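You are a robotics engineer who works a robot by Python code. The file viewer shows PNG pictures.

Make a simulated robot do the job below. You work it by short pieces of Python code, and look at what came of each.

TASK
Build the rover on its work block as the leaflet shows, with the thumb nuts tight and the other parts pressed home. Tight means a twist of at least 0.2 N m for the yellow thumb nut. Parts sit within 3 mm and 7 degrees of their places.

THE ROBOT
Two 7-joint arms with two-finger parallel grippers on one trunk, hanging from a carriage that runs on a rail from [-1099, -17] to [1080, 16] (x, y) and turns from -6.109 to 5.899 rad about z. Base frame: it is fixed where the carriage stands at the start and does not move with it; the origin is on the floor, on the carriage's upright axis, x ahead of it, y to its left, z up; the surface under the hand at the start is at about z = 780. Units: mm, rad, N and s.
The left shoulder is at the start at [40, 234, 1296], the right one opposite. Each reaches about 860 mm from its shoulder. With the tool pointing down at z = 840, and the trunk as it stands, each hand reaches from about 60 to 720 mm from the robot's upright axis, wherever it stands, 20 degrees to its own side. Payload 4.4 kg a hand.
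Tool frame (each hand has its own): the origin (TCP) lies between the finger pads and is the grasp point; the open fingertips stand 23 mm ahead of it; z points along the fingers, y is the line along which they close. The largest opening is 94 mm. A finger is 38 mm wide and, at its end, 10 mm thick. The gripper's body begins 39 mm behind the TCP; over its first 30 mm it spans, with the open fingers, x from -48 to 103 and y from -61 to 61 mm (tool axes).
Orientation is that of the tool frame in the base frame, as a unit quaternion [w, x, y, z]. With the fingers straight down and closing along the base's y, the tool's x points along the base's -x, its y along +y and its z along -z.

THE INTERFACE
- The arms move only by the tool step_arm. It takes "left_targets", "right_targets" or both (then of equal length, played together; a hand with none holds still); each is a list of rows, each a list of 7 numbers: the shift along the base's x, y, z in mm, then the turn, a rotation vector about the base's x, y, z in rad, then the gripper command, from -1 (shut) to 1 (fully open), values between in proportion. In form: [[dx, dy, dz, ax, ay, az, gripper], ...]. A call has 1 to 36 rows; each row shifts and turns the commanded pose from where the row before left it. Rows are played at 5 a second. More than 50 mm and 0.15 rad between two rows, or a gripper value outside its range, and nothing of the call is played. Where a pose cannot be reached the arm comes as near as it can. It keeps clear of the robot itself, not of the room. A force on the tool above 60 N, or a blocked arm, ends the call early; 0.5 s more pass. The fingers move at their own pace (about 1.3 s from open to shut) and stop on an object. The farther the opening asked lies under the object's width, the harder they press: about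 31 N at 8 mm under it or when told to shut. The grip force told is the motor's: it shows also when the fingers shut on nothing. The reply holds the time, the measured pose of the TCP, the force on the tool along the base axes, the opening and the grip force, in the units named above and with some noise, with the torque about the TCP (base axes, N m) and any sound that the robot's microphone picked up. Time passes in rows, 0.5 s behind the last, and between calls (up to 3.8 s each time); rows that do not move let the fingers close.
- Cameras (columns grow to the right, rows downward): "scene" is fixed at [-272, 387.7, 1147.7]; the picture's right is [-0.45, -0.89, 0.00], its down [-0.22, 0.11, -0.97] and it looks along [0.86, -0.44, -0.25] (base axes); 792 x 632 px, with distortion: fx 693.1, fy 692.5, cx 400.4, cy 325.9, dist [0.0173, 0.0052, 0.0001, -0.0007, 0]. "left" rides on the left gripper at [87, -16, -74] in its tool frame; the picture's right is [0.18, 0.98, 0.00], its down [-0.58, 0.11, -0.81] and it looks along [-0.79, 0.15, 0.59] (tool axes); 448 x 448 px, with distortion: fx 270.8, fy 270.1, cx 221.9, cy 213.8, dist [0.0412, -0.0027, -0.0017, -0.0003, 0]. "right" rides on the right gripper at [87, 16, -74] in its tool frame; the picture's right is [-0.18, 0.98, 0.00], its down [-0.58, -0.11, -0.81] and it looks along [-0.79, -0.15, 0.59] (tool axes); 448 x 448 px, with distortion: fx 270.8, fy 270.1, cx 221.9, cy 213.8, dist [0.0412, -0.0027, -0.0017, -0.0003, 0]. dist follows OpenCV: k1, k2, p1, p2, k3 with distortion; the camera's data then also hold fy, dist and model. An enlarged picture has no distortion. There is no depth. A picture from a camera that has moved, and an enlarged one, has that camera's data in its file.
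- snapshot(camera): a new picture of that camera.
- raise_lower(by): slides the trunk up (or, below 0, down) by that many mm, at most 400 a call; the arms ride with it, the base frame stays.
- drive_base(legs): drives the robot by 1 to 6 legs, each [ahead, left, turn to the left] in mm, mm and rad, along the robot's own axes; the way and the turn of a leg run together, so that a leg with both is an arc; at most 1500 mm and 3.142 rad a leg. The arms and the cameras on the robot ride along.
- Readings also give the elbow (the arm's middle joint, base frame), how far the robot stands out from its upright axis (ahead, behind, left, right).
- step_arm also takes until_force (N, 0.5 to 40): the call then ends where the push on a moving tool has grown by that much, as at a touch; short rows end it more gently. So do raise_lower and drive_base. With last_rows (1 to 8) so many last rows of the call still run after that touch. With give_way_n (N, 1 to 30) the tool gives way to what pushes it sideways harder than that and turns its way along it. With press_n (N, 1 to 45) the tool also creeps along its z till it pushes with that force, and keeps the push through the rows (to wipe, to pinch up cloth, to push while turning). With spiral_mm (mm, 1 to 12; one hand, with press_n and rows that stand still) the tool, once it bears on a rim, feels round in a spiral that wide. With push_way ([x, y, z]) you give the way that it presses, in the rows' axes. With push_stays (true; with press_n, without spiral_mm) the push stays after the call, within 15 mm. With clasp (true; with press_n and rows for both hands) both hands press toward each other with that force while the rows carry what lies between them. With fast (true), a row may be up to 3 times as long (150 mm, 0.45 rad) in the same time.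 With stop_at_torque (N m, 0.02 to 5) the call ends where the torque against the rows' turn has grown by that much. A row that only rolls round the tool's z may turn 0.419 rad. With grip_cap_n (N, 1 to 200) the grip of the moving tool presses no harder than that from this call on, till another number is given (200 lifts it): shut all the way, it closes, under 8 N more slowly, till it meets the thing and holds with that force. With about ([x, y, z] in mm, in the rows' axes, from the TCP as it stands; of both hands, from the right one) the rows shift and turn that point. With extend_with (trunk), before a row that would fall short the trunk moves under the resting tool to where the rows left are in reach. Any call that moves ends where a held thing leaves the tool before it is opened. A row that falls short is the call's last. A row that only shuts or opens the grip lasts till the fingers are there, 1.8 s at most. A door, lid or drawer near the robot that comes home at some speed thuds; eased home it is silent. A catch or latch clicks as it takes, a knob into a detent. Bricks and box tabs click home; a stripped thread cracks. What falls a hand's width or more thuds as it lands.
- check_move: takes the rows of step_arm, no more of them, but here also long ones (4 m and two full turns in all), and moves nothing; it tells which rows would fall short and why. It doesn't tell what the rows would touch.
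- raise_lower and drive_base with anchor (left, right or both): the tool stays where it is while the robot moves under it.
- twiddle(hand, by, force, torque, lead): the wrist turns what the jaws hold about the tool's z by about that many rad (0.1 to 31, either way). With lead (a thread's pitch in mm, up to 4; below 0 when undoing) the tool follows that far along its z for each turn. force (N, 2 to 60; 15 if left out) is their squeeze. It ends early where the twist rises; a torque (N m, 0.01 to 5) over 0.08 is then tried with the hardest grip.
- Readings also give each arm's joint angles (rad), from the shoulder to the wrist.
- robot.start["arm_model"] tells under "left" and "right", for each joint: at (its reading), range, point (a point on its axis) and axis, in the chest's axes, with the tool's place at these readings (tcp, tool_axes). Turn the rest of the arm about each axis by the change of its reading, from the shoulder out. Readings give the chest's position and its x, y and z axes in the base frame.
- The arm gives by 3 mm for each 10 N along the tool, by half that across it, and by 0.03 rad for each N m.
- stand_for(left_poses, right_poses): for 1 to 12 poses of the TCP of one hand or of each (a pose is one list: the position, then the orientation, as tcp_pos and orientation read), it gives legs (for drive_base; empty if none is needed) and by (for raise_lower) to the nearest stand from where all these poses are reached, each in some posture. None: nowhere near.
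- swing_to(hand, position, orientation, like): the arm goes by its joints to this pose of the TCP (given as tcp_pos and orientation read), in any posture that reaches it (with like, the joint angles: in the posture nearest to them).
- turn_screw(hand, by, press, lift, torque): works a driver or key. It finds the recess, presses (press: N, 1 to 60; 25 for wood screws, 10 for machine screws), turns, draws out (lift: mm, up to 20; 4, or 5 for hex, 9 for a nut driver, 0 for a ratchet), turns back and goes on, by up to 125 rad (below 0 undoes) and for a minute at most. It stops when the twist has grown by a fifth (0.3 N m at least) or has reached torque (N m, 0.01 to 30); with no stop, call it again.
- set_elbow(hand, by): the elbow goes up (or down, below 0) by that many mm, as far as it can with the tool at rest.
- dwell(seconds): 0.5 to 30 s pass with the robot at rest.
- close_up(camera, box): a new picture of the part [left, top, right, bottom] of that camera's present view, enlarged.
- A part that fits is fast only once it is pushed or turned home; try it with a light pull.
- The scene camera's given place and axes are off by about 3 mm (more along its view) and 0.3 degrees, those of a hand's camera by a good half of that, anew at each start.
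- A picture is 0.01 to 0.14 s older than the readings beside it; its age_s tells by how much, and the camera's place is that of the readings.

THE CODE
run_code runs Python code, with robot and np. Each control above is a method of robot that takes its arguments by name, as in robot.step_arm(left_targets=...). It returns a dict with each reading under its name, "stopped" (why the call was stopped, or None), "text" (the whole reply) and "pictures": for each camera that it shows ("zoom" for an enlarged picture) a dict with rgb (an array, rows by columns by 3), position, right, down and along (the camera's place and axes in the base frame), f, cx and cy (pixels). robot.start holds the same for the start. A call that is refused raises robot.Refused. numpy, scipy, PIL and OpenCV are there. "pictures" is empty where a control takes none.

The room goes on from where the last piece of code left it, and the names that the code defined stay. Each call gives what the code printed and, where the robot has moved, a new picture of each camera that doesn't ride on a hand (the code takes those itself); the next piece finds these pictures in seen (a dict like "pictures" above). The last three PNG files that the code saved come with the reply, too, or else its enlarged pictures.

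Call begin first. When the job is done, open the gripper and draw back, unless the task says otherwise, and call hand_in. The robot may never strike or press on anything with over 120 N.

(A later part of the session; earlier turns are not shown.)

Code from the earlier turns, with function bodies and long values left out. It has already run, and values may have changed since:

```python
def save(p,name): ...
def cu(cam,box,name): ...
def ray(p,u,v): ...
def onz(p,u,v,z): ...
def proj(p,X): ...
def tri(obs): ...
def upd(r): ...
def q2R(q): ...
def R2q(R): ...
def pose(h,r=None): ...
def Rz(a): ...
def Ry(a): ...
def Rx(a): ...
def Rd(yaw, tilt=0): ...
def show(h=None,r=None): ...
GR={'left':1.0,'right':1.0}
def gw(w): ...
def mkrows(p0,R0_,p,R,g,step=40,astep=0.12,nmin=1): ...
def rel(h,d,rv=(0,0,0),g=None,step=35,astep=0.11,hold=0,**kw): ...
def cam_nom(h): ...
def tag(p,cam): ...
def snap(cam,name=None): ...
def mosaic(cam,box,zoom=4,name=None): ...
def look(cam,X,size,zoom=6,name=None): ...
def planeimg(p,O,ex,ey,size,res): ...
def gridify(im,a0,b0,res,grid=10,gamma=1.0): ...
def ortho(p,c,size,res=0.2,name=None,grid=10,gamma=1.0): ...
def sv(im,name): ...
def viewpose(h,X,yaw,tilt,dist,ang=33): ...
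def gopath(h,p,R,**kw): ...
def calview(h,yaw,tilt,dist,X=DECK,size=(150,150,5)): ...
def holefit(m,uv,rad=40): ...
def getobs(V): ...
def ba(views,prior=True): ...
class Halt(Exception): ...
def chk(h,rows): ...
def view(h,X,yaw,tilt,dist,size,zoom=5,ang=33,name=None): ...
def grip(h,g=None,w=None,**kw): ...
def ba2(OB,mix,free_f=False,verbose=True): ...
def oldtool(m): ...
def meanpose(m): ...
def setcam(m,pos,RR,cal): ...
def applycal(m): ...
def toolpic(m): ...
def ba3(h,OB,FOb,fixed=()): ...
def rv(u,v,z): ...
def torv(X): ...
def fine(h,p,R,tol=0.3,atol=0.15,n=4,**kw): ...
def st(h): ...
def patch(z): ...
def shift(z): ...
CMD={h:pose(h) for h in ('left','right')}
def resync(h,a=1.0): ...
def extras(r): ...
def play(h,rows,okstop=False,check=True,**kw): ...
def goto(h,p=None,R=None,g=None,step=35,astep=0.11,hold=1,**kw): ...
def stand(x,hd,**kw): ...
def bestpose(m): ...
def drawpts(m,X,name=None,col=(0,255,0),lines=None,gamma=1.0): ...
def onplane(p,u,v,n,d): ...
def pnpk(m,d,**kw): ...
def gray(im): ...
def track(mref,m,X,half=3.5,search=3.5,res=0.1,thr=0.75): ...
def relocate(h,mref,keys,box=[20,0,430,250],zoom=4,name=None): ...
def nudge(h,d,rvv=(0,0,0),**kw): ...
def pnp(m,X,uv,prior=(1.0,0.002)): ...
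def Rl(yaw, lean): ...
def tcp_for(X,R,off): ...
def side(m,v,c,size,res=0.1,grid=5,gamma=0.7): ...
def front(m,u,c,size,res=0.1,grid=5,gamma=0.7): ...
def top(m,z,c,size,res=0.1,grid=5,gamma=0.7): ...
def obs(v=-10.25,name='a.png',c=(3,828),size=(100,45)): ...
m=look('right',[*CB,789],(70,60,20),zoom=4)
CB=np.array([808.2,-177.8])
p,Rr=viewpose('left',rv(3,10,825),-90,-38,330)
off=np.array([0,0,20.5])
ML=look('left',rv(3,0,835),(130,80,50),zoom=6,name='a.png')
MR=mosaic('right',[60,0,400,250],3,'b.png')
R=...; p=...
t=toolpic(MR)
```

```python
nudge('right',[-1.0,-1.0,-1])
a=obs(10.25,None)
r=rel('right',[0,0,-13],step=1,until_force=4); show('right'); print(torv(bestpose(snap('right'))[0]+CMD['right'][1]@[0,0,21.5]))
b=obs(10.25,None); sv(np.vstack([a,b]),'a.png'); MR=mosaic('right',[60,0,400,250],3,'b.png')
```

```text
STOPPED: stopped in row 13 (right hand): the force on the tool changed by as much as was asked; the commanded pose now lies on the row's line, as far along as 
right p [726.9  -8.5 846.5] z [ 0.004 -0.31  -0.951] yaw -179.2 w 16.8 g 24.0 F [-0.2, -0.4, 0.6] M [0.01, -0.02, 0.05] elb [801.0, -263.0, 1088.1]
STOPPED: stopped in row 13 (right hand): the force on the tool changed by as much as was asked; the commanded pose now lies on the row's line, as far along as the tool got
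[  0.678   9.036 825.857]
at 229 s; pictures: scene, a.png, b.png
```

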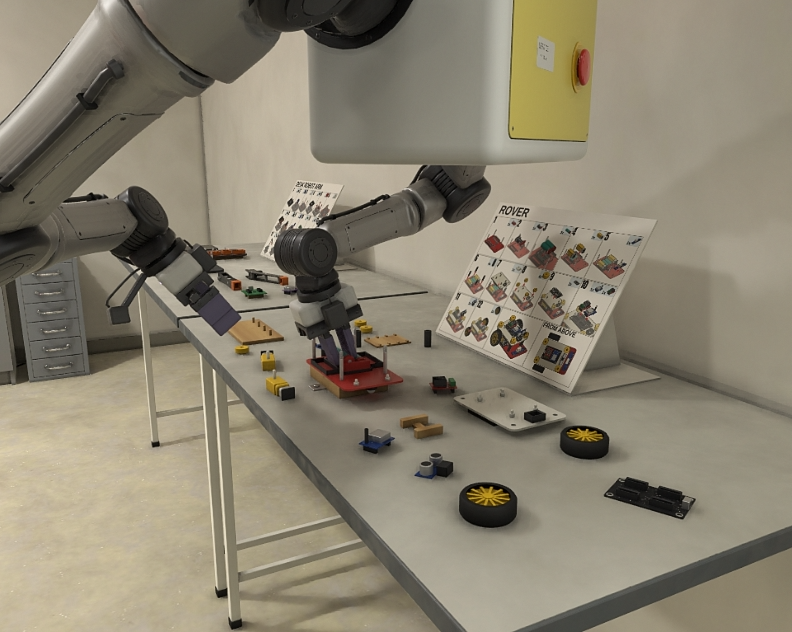

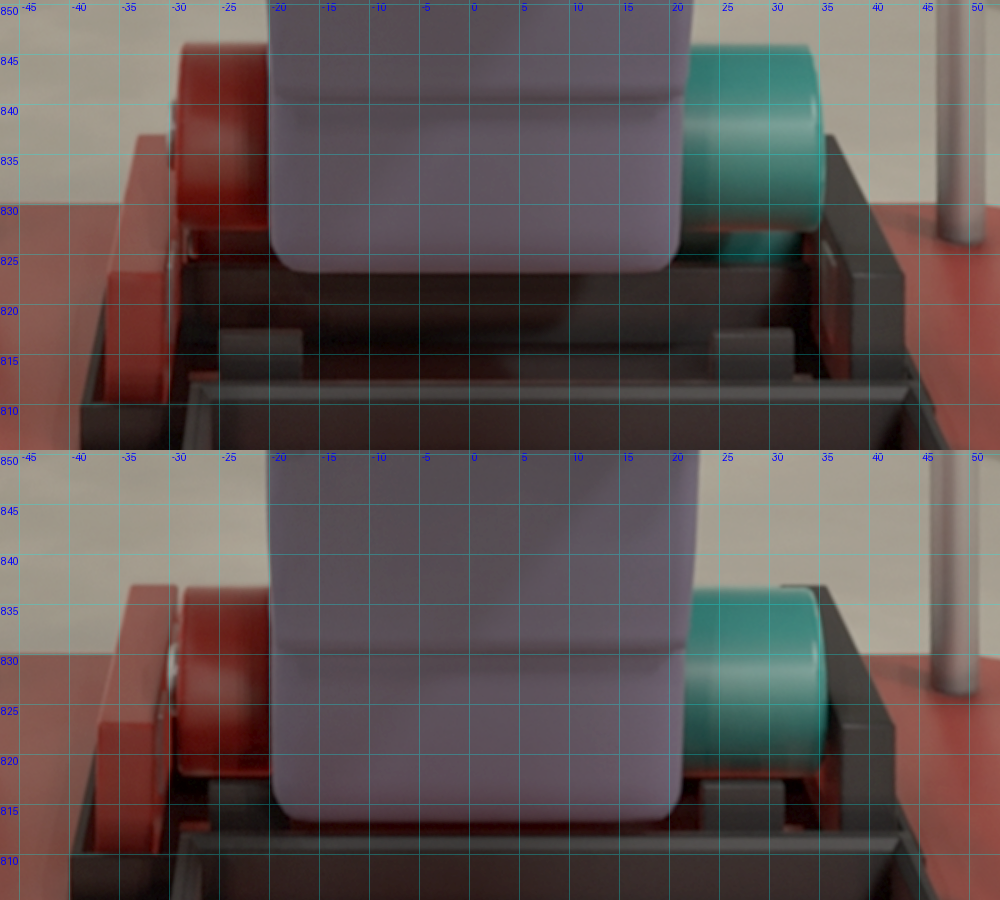

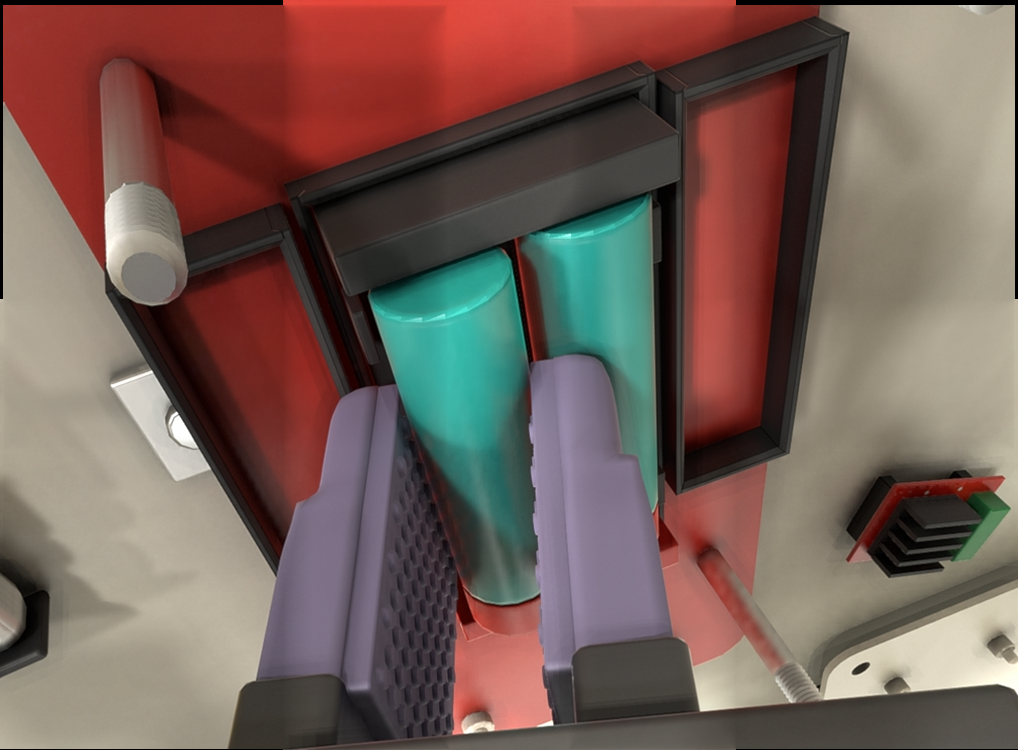

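```python
rel('right',[0,0,0.5]); grip('right',w=23); rel('right',[0,6,22],step=7,hold=1)
a=obs(10.25,None)
grip('right',g=-1); goto('right',rv(3,11.5,866),Rd(180.6))
r=rel('right',[0,0,-20],step=1,until_force=16); show('right')
if not r['stopped']: r=rel('right',[0,0,-5],step=0.7,until_force=12); show('right')
b=obs(10.25,None); sv(np.vstack([a,b]),'a.png')
```

```text
right width 22.7 grip 0.0 F [-0.5, 1.5, -0.6]
right width 0.0 grip 0.0 F [-0.8, -0.3, 0.1]
  >> ['heard: snap']
right p [727.6 -11.5 851.3] z [ 0.    -0.002 -1.   ] yaw -179.7 w 0.0 g 0.4 F [-2.7, -1.1, 12.2] M [-0.06, 0.04, 0.01] elb [792.2, -316.6, 1106.9]
STOPPED: stopped in row 8 (right hand): the force on the tool changed by as much as was asked; the commanded pose now lies on the row's line, as far along as t
right p [727.8 -11.6 852. ] z [ 0.    -0.002 -1.   ] yaw -179.7 w 0.0 g 0.0 F [-0.4, 0.2, 3.0] M [0.01, 0.02, -0.03] elb [792.2, -316.6, 1106.9]
STOPPED: stopped in row 8 (right hand): the force on the tool changed by as much as was asked; the commanded pose now lies on the row's line, as far along as the tool got
at 241 s; pictures: scene, a.png
```

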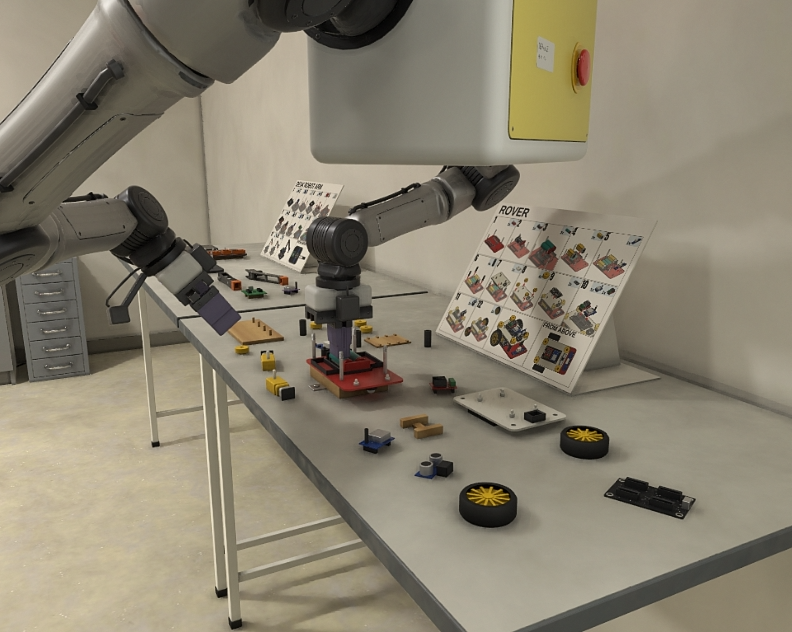

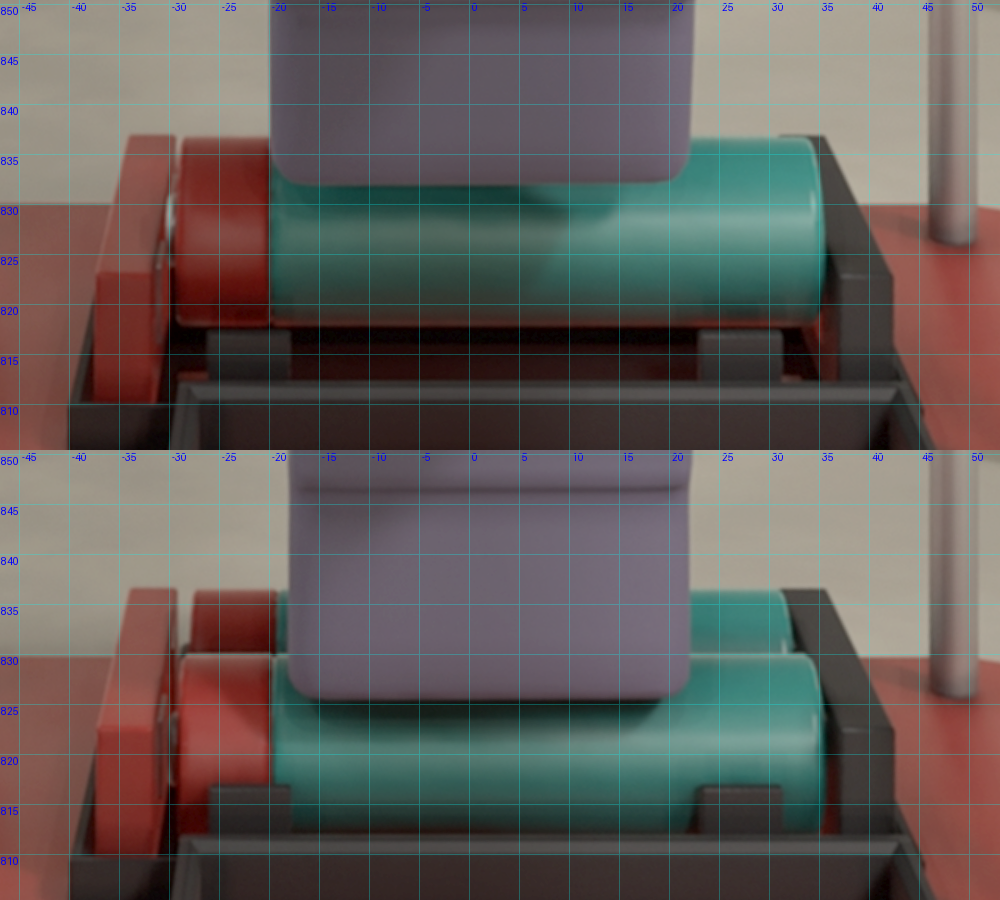

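```python
rel('right',[0,0,70],step=20); grip('right',g=1); goto('right',[790,-140,980],Rd(120)); show('right')
goto('left',[730,150,960],Rd(-90))
M1a=view('left',[725,95,792],-90,15,190,(90,50,40),zoom=5,name='a.png')
M1b=view('left',[725,95,792],-10,0,190,(90,50,40),zoom=5,name='b.png')
```

```text
right width 93.6 grip 0.0 F [-0.5, -0.2, 0.4]
right p [ 788.9 -140.   979.2] z [ 0.003  0.001 -1.   ] yaw 120.3 w 93.6 g 0.0 F [-0.7, 0.0, -1.8] M [-0.01, 0.01, -0.01] elb [751.8, -442.9, 1257.6]
left p [726.4  89.2 879.9] z [ 0.001  0.264 -0.965] yaw -90.2 w 93.9 g 0.1 F [-0.3, 0.4, -0.4] M [0.0, 0.02, 0.0] elb [553.5, 309.7, 1121.9]
left p [706.7  98.5 876.1] z [-0.005 -0.006 -1.   ] yaw -10.0 w 93.9 g 0.1 F [0.1, 0.5, -0.2] M [0.0, 0.01, 0.03] elb [489.3, 344.1, 1053.8]
at 254 s; pictures: scene, a.png, b.png
```

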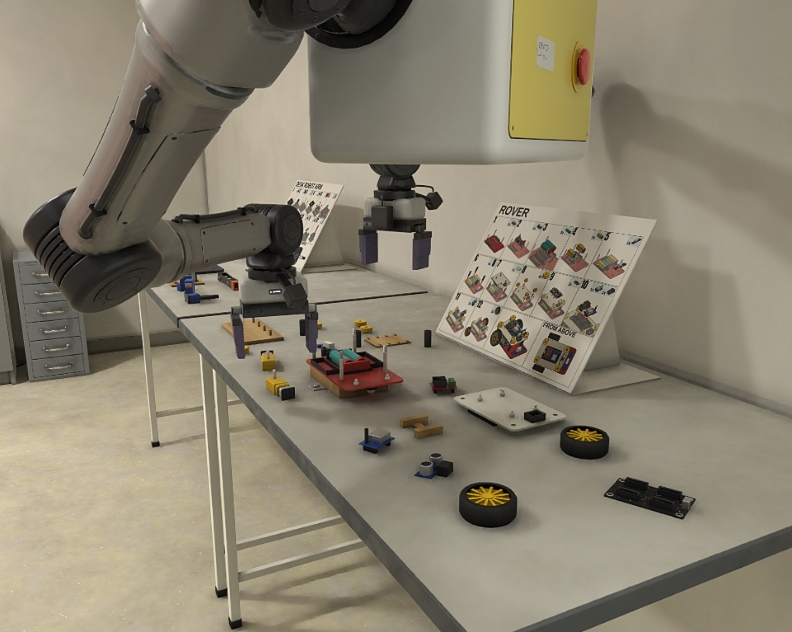

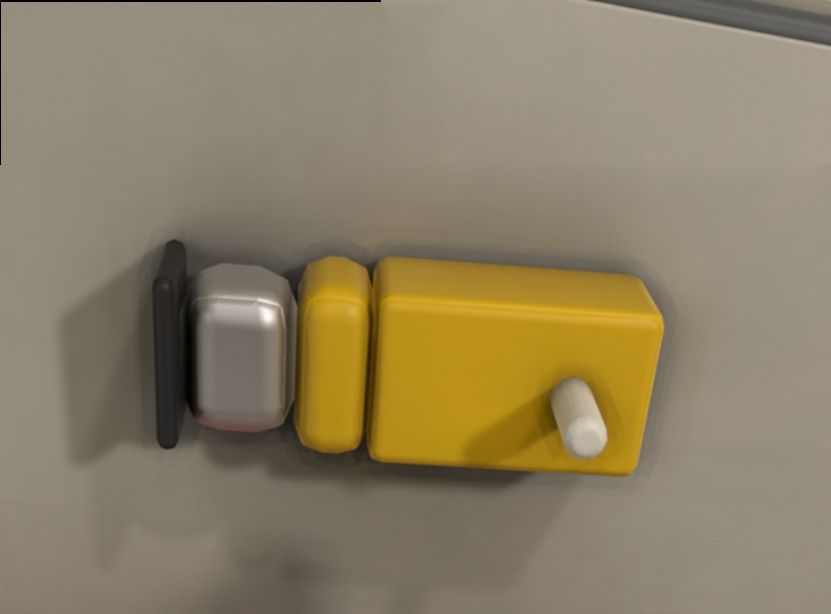

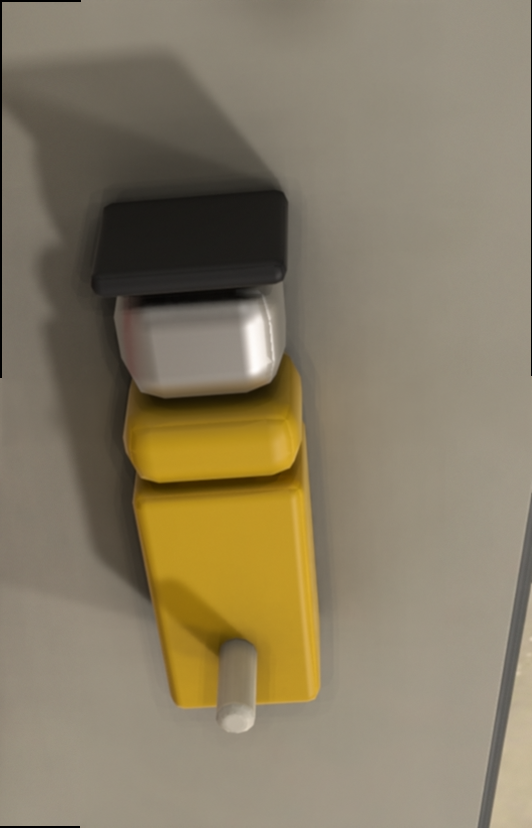

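```python
for n,o in dict(tip=[(M1a,584,438),(M1b,234,717)],c1=[(M1a,663,318),(M1b,319,700)],c2=[(M1a,636,474),(M1b,175,708)],c3=[(M1a,370,460),(M1b,134,500)],cap=[(M1a,163,280),(M1b,285,272)],cap2=[(M1a,166,447),(M1b,93,285)]).items():
    print(n,*tri(o))
sv(np.vstack([ortho(M1a,[728,93,798.5],(90,50),0.1,gamma=0.7,grid=5),ortho(M1b,[728,93,798.5],(90,50),0.1,gamma=0.7,grid=5)]),'a.png')
goto('left',[800,100,920],Rd(-50))
M2a=view('left',[875,66,792],-100,15,200,(90,60,40),zoom=5,name='b.png')
ortho(M2a,[875,66,798.5],(100,70),0.1,'c.png',gamma=0.7,grid=5);
```

```text
tip [749.283  90.851 811.377] [0.13, 0.13]
c1 [758.541 102.724 797.688] [0.01, 0.01]
c2 [761.317  81.384 796.739] [0.16, 0.16]
c3 [724.815  78.155 798.023] [0.17, 0.17]
cap [696.052  96.937 797.363] [0.06, 0.06]
cap2 [697.794  75.533 797.467] [0.08, 0.08]
Traceback (most recent call last):
  File "code52", line 6, in <module>
    M2a=view('left',[875,66,792],-100,15,200,(90,60,40),zoom=5,name='b.png')
  File "code16", line 4, in view
    goto(h,p,R); upd(robot.dwell(seconds=0.5)); show(h)
    ~~~~^^^^^^^
  File "code28", line 37, in goto
    r=play(h,rows,**kw)
  File "code28", line 13, in play
    if t: raise Halt('check: '+t)
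          ^^^^^^^^^^^^^^^^^^^^^^^
Halt: check: left hand would fall short: row 5, 6, 7, 8, 9 (row 5: joint 2 at its end (1 is at the shoulder); short by 6.0 mm and 0.07 rad; no clear posture reaches the last pose from here; it does with the tool turned by [-0.087, -0.506, -0.14] rad about the base axes; with extend_with the robot looks for a place from which the rows are in reach)
at 256 s; pictures: scene, a.png
```

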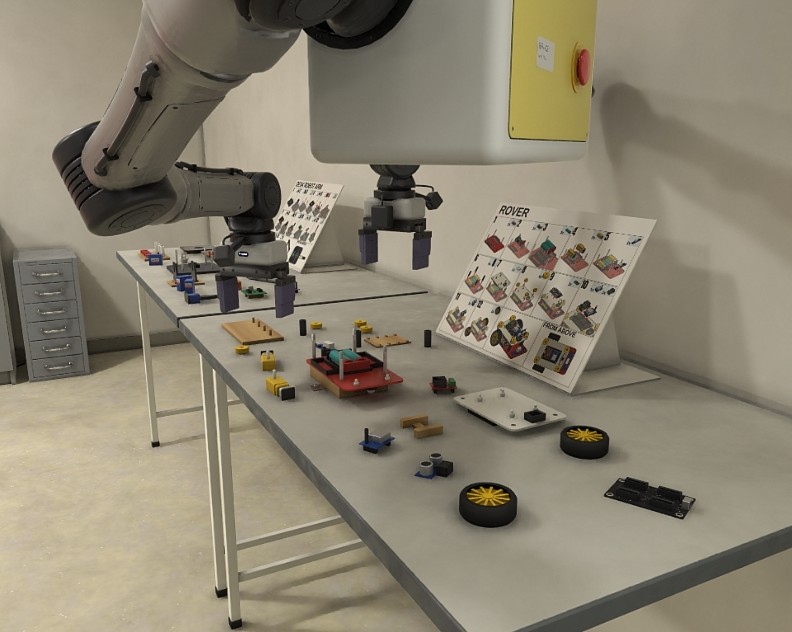

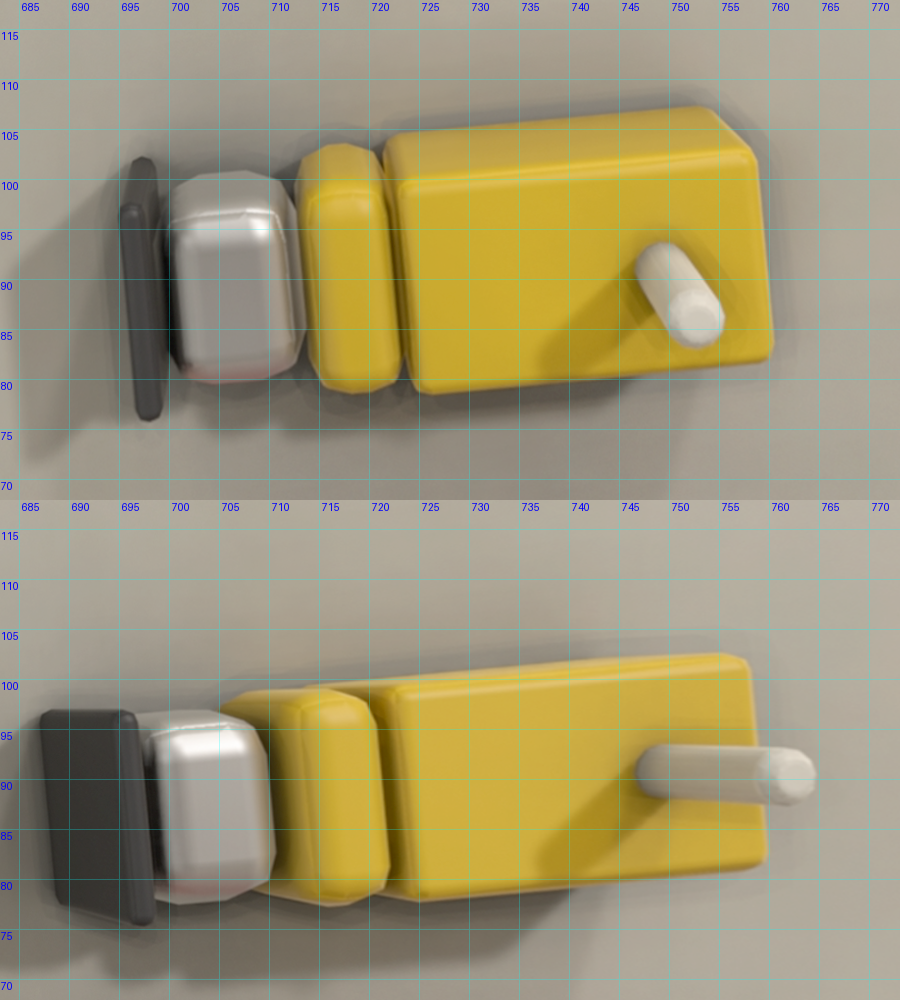

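```python
MC=np.array([727.8,89.3,789.25]); myaw=5.3
offM=np.array([9.5,0,15.3]); Rp=Rd(-90+myaw)
goto('left',tcp_for(MC+[0,0,75],Rp,offM),Rp); show('left')
def dry(h,poses):
    p0,Ra=CMD[h]; rows=[]
    for p,R in poses:
        rows+=mkrows(p0,Ra,p,R,GR[h],120,0.35); p0,Ra=np.array(p,float),R
    c=robot.check_move(**{h+'_targets':rows}); print(len(rows),c['text'])
Rf=Rd(-90,-90)
for x in (520,560,600):
    dry('left',[(np.array([x,130,900]),Rd(-90,-45)),(np.array([x,130,880]),Rf),(tcp_for([x,105,791],Rf,offM),Rf)])
m=look('left',MC,(80,40,30),zoom=4); ortho(m,[728,93,798.5],(90,50),0.1,'a.png',gamma=0.7,grid=5)
s=snap('left','b.png')
for uv in [(100,20),(300,40)]: pass
print(onz(M1a,600,3,780),onz(M1a,825,46,780))
```

```text
left p [728.8  81.1 879.1] z [ 0.003  0.003 -1.   ] yaw -84.9 w 93.9 g 0.1 F [0.3, -1.2, -0.7] M [-0.01, 0.01, 0.03] elb [534.7, 337.8, 1102.3]
7 every row is in reach
7 every row is in reach
7 every row is in reach
[744.864 132.855 780.   ] [773.942 133.223 780.   ]
at 258 s; pictures: scene, a.png, b.png
```

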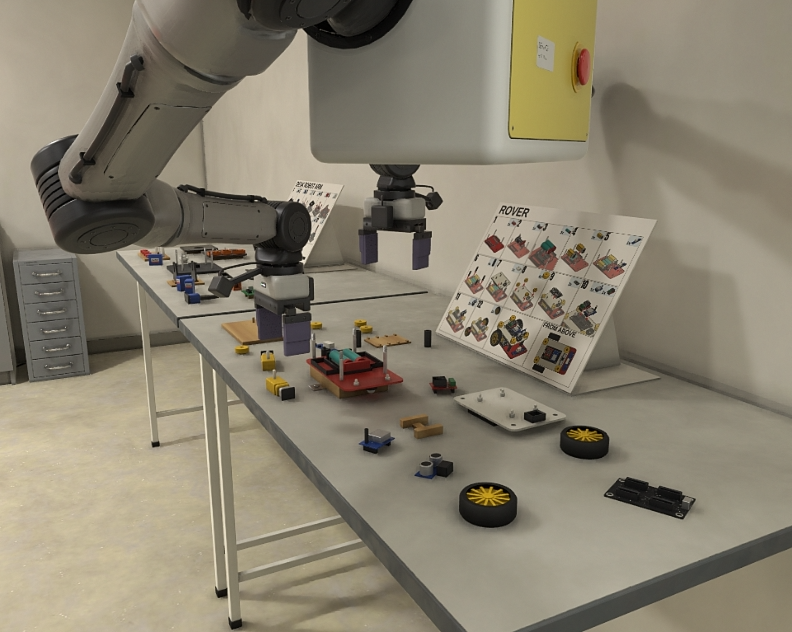

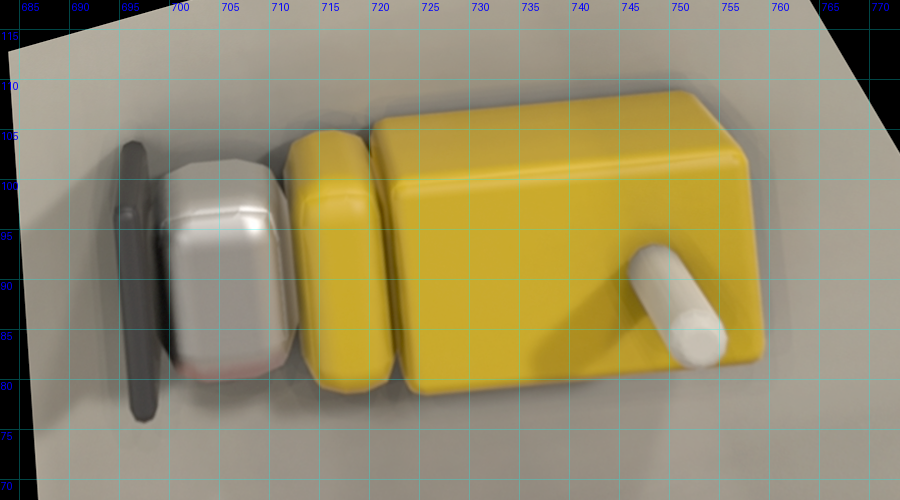

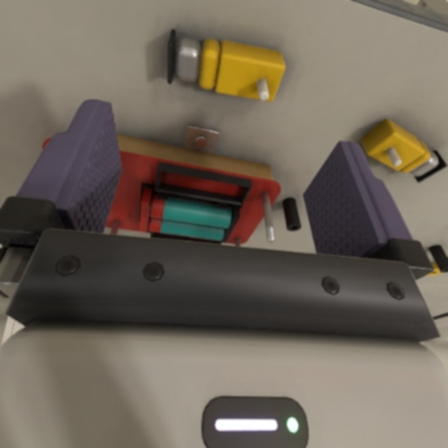

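```python
MC=np.array([727.4,89.3,789.25]); grip('left',w=80)
goto('left',tcp_for(MC+[0,0,25],Rp,offM),Rp); goto('left',tcp_for(MC,Rp,offM),Rp,step=4,until_force=4); show('left')
grip('left',g=-1,grip_cap_n=25)
rel('left',[0,0,25],step=8); rel('left',[0,15,60]); show('left')
mh=mosaic('left',[60,80,380,250],4,'a.png')
goto('left',[600,130,900],Rd(-90,-45)); goto('left',[570,130,870],Rf); show('left')
goto('left',tcp_for([570,105,805],Rf,offM),Rf,step=15); show('left')
p=cu('scene',[200,320,360,448],'b.png')
```

```text
left width 80.0 grip 0.0 F [-0.6, 0.2, 0.6]
left p [728.2  79.8 804.1] z [ 0.006  0.003 -1.   ] yaw -84.9 w 80.0 g 0.1 F [0.0, 0.1, -0.2] M [0.03, 0.0, 0.0] elb [520.3, 312.2, 1068.3]
left width 64.5 grip 23.1 F [0.4, -0.5, -0.2]
left p [727.4  97.1 888.9] z [-0.001 -0.004 -1.   ] yaw -84.7 w 64.5 g 22.9 F [-0.3, 0.5, 0.1] M [-0.02, 0.0, -0.01] elb [531.5, 352.2, 1106.1]
left p [569.  129.3 871.3] z [-0.002 -1.     0.004] yaw -90.1 w 64.5 g 24.1 F [-0.2, -0.1, -0.6] M [-0.01, -0.02, 0.02] elb [278.5, 406.7, 970.9]
left p [571.1 119.7 813.2] z [ 0.002 -1.     0.004] yaw -89.9 w 64.5 g 23.6 F [-0.8, 0.5, -0.3] M [-0.01, 0.0, -0.01] elb [296.1, 377.6, 961.3]
at 271 s; pictures: scene, a.png, b.png
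```

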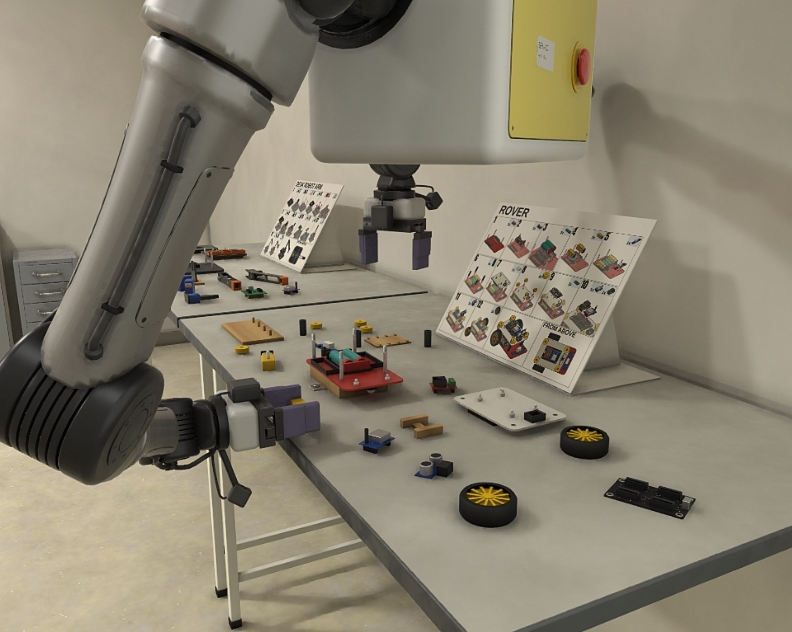

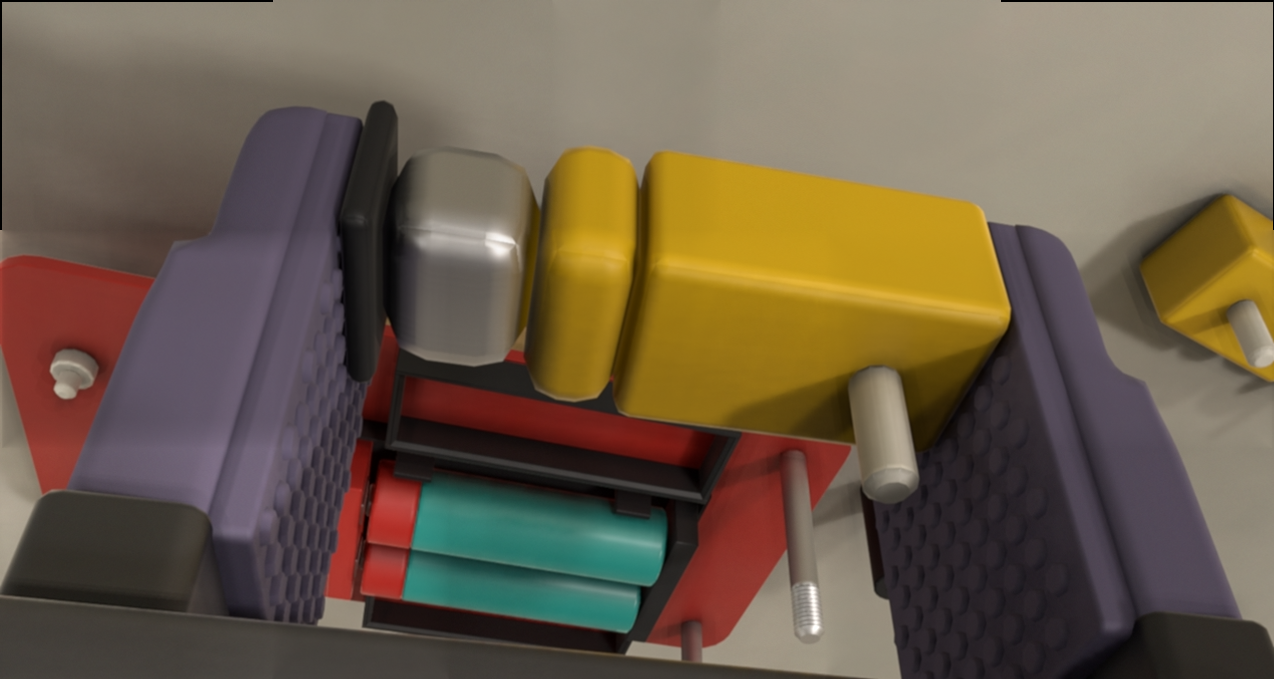

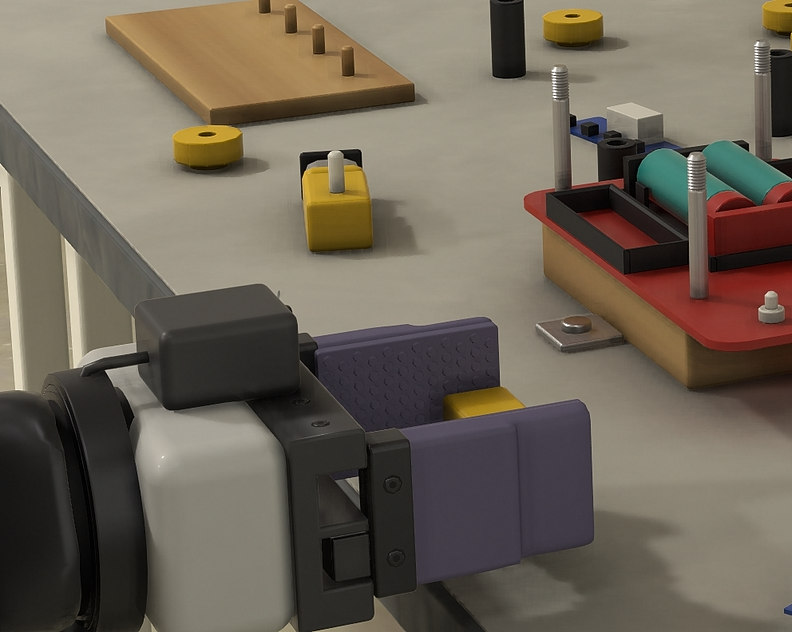

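```python
t=toolpic(mh); print([onplane(t,*uv,[0,1,0],32.25).round(1) for uv in [(1010,314),(981,204),(930,450)]])
r=rel('left',[0,0,-18],step=1.5,until_force=3); show('left')
grip('left',w=80); rel('left',[0,0,40],step=10); goto('left',[570,140,890],Rf)
goto('left',[570,130,900],Rd(-90,-45)); goto('left',[570,105,890],Rd(-90)); grip('left',w=40)
m=look('left',[570,105,795],(80,50,30),zoom=4); ortho(m,[570,108,802],(90,50),0.1,'a.png',gamma=0.7,grid=5);
```

```text
[array([19.5, 32.2,  7.7]), array([19.8, 32.2, 24.5]), array([-0.8, 32.2,  7. ])]
STOPPED: stopped in row 12 (left hand): the force on the tool changed by as much as was asked; the commanded pose now lies on the row's line, as far along as t
left p [570.  120.4 800.6] z [ 0.    -1.     0.002] yaw -90.0 w 64.5 g 23.4 F [-0.1, -0.8, -0.5] M [-0.02, -0.02, 0.02] elb [298.0, 372.5, 957.1]
STOPPED: stopped in row 12 (left hand): the force on the tool changed by as much as was asked; the commanded pose now lies on the row's line, as far along as the tool got
left width 80.5 grip 0.1 F [-0.9, -0.4, 0.1]
left width 40.6 grip 0.2 F [0.1, 1.0, -0.2]
at 284 s; pictures: scene, a.png
```

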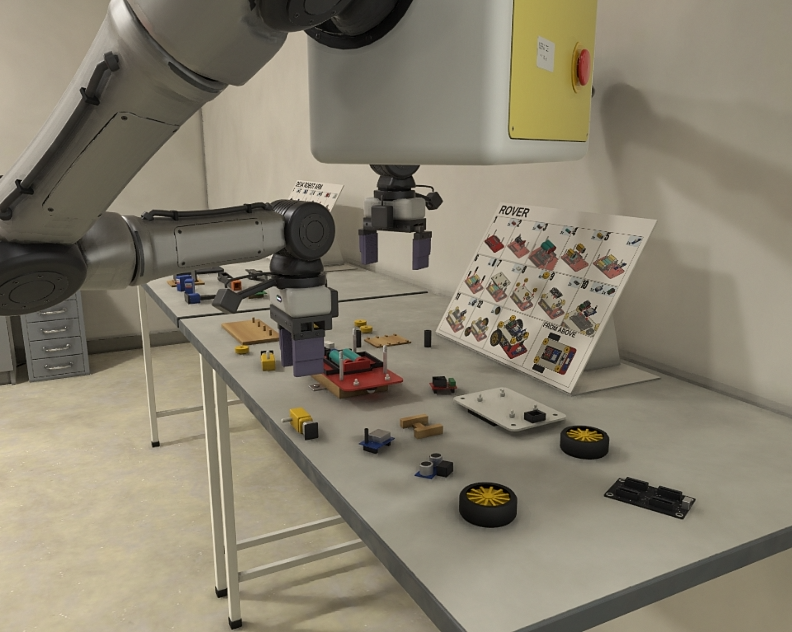

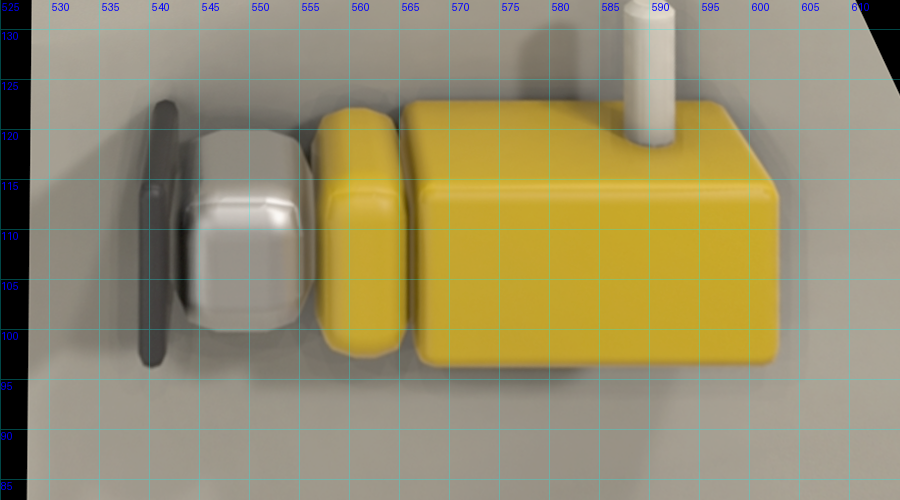

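```python
goto('left',[577,105.5,880],Rd(0.2)); grip('left',w=32); goto('left',[577,105.5,835],Rd(0.2)); goto('left',[577,105.5,818.5],Rd(0.2),step=4,until_force=4); show('left')
grip('left',g=-1,grip_cap_n=25); pg=bestpose(snap('left'))[0]; print(pg)
rel('left',[0,0,25],step=8); goto('left',[600,100,920]); 
goto('left',rv(13.5,37,915),Rd(0.6)); goto('left',rv(13.5,37,860),Rd(0.6),step=15); show('left')
m=mosaic('left',[40,0,400,250],4,'a.png')
```

```text
left width 32.3 grip 0.1 F [-0.2, -0.5, -0.2]
left p [576.5 106.  818.6] z [-0.     0.002 -1.   ] yaw 0.1 w 32.3 g 0.1 F [-0.2, 0.3, 0.6] M [-0.03, 0.03, -0.02] elb [368.6, 354.1, 967.5]
left width 18.2 grip 23.1 F [-0.9, -0.4, -0.2]
[576.178 105.657 818.644]
left p [737.4  11.6 860.6] z [ 0.002  0.    -1.   ] yaw 0.8 w 18.2 g 23.2 F [0.0, -0.9, -1.3] M [0.0, 0.02, -0.01] elb [517.1, 250.4, 1050.4]
at 298 s; pictures: scene, a.png
```

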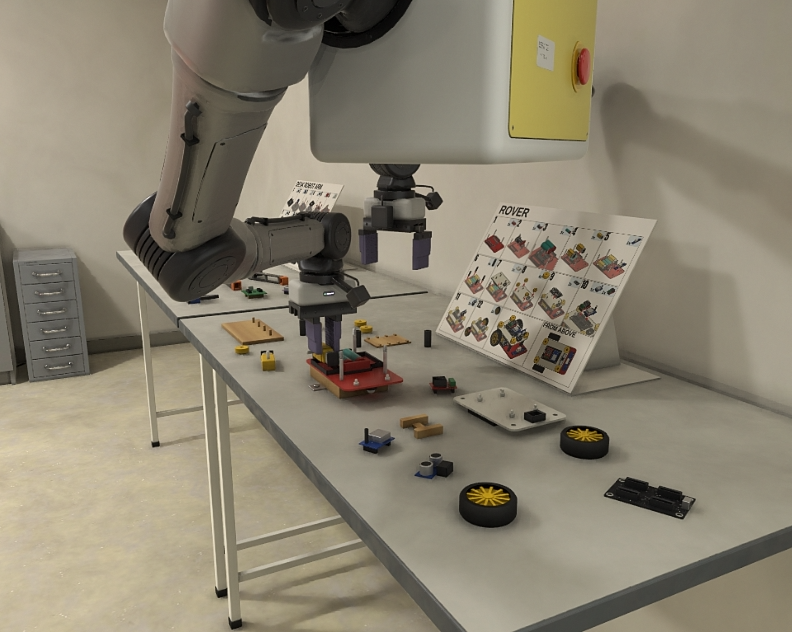

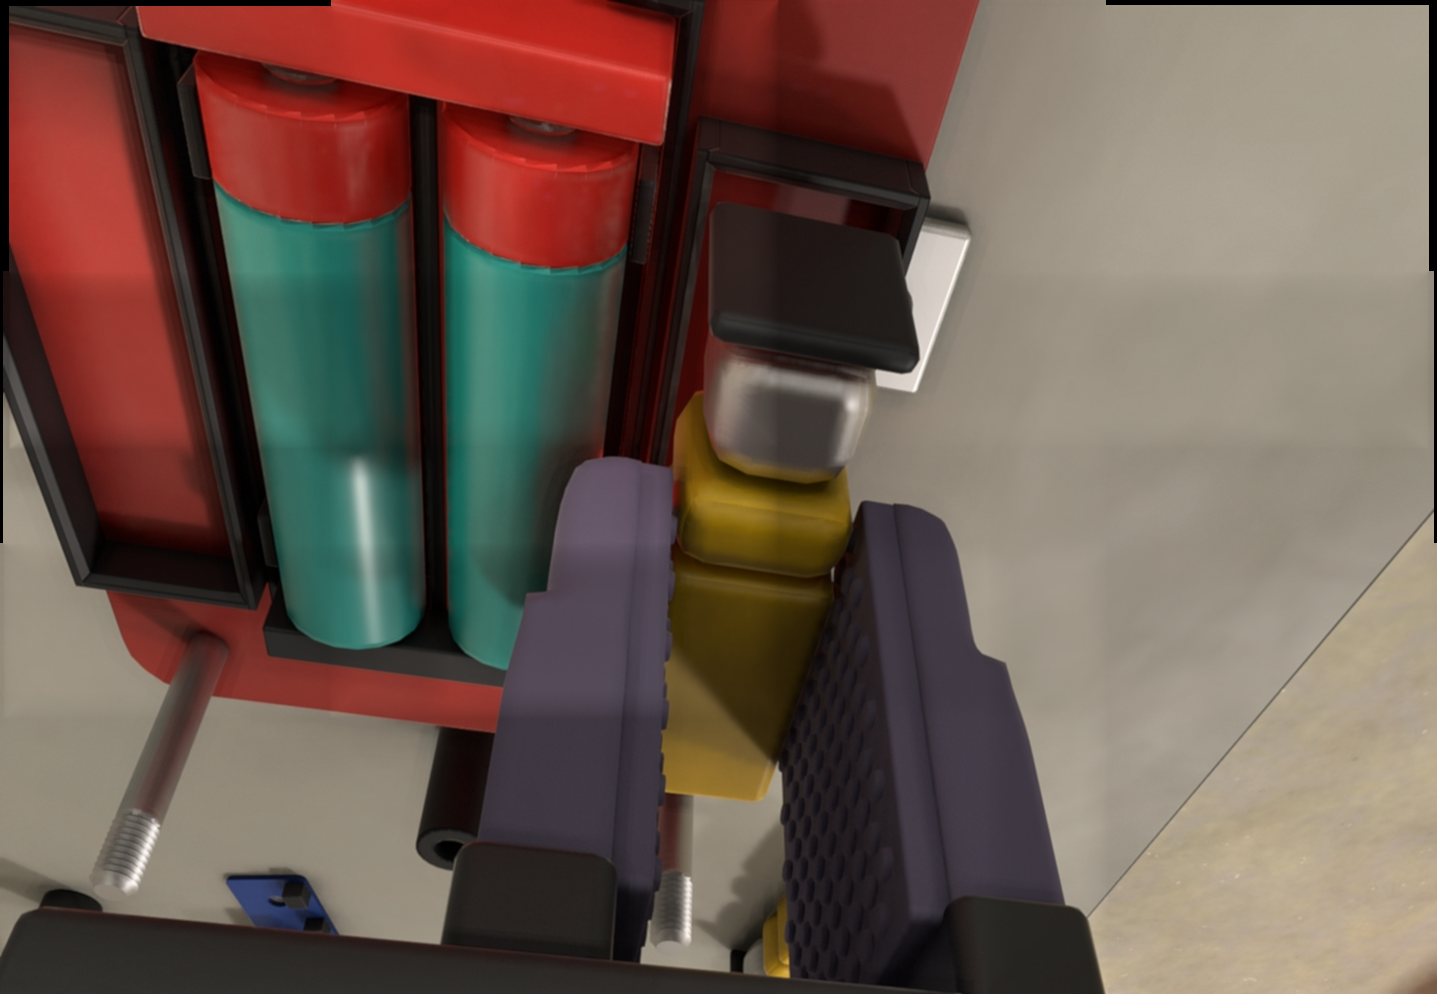

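```python
p,R=pnpk(m,{'pR-':(114,886),'pR+':(671,941),'mF++':(929,201),'mF+-':(697,151),'mR--':(76,584),'mR-+':(254,609),'mF-+':(137,25)})
t=toolpic(m)
for zt in (15.6,16.6,17.6):
    print(zt,'cap bottom',onplane(t,805,218,[0,0,1],zt+22-.3).round(1),'cap top back',onplane(t,812,357,[0,0,1],zt).round(1),'far top',onplane(t,715,797,[0,0,1],zt+.3).round(1))
```

```text
pnp shift [-0.47  0.88  0.39] [ 0.04 -0.02  0.06] res [0.67 0.71 0.16 0.15 0.13 0.46 0.75]
tool in rover [ 13.08  36.79 861.08] rot [ 0.21 -0.21  0.02] cmd [ 13.21  36.62 860.18]
15.6 cap bottom [38.6 -0.5 37.3] cap top back [37.1 -0.4 15.6] far top [-24.2   2.3  15.9]
16.6 cap bottom [38.2 -0.4 38.3] cap top back [36.5 -0.2 16.6] far top [-25.4   2.5  16.9]
17.6 cap bottom [37.8 -0.2 39.3] cap top back [36.  -0.  17.6] far top [-26.6   2.7  17.9]
at 298 s; pictures: none, as the robot has not moved
```

```python
nudge('left',[0.5,0.1,-1.5])
r=rel('left',[0,0,-15],step=1,until_force=6); show('left'); print(torv(bestpose(snap('left'))[0]))
m=mosaic('left',[40,0,400,250],3,'a.png'); p=cu('scene',[290,310,422,415],'b.png')
```

```text
STOPPED: stopped in row 15 (left hand): the force on the tool changed by as much as was asked; the commanded pose now lies on the row's line, as far along as t
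left p [740.   12.1 848. ] z [ 0.    -0.002 -1.   ] yaw 0.7 w 18.2 g 23.8 F [0.6, 1.3, 1.3] M [-0.01, 0.0, -0.02] elb [516.5, 244.7, 1044.8]
STOPPED: stopped in row 15 (left hand): the force on the tool changed by as much as was asked; the commanded pose now lies on the row's line, as far along as the tool got
[ 15.398  36.271 847.863]
at 302 s; pictures: scene, a.png, b.png
```

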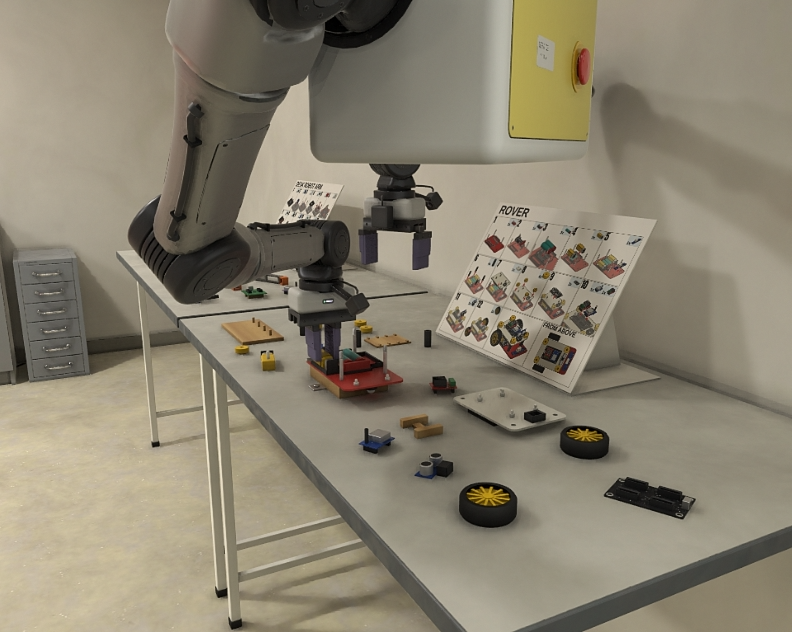

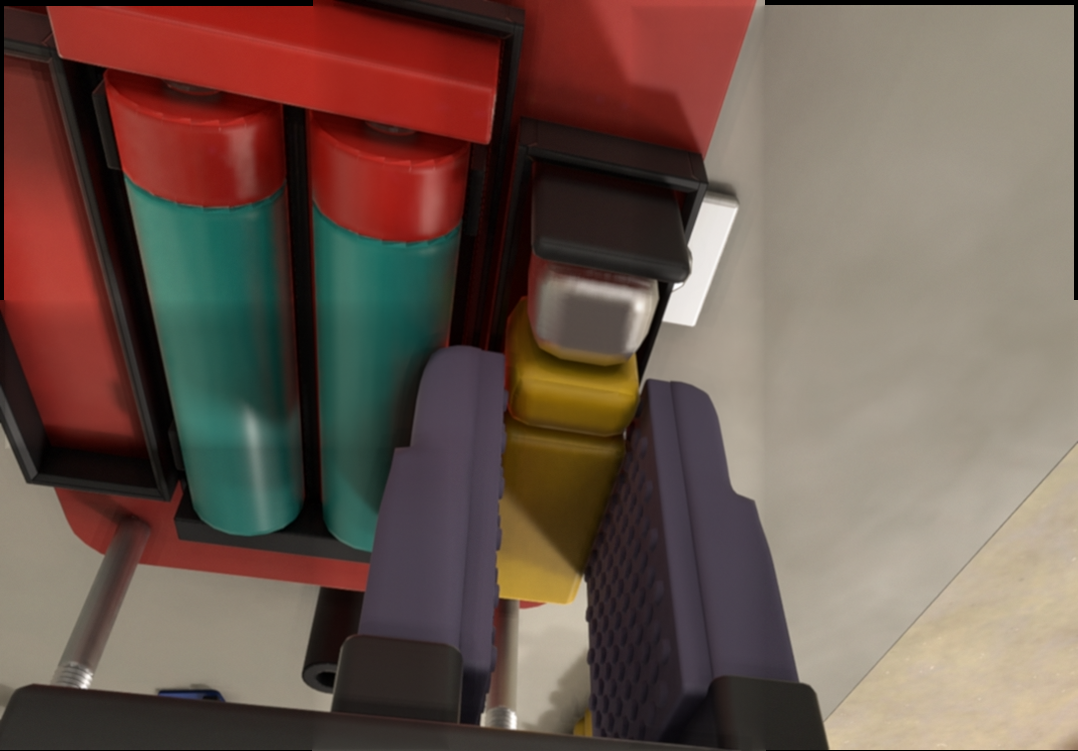

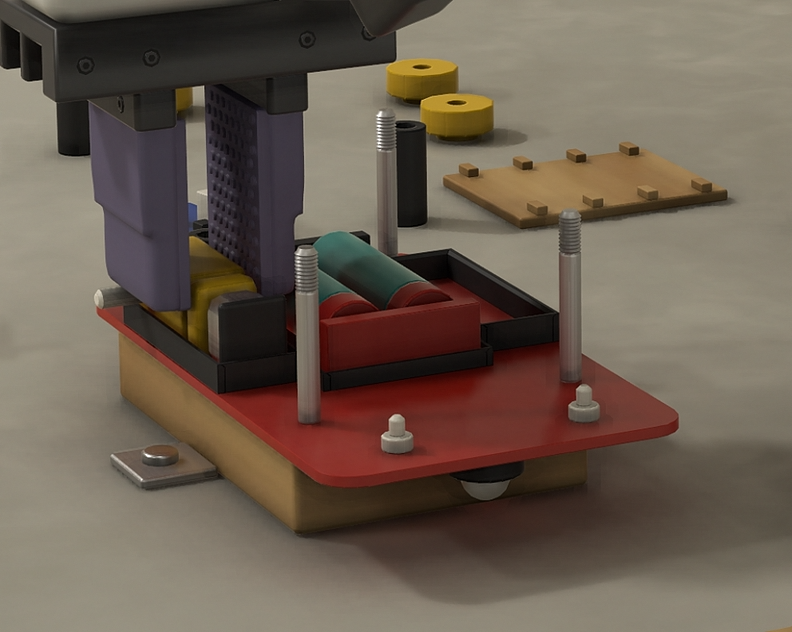

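```python
rel('left',[0,0,0.6]); grip('left',w=25); rel('left',[0,0,16],step=6,hold=1); grip('left',g=-1)
goto('left',rv(12,37.5,860),Rd(0.6))
r=rel('left',[0,0,-14],step=1,until_force=20); show('left')
if not r['stopped']: r=rel('left',[0,0,-5],step=0.7,until_force=10); show('left')
p=cu('scene',[290,310,422,415],'b.png')
```

```text
left width 25.0 grip 0.1 F [1.1, 2.2, 2.8]
left width 0.0 grip 15.9 F [0.3, 0.1, 0.8]
STOPPED: stopped in row 14 (left hand): the force on the tool changed by as much as was asked; the commanded pose now lies on the row's line, as far along as t
left p [736.2  13.5 854.2] z [ 0.    -0.002 -1.   ] yaw 0.7 w 0.0 g 15.9 F [-0.1, -0.5, 0.7] M [0.01, 0.01, -0.01] elb [513.5, 252.8, 1047.3]
STOPPED: stopped in row 14 (left hand): the force on the tool changed by as much as was asked; the commanded pose now lies on the row's line, as far along as the tool got
at 311 s; pictures: scene, b.png
```

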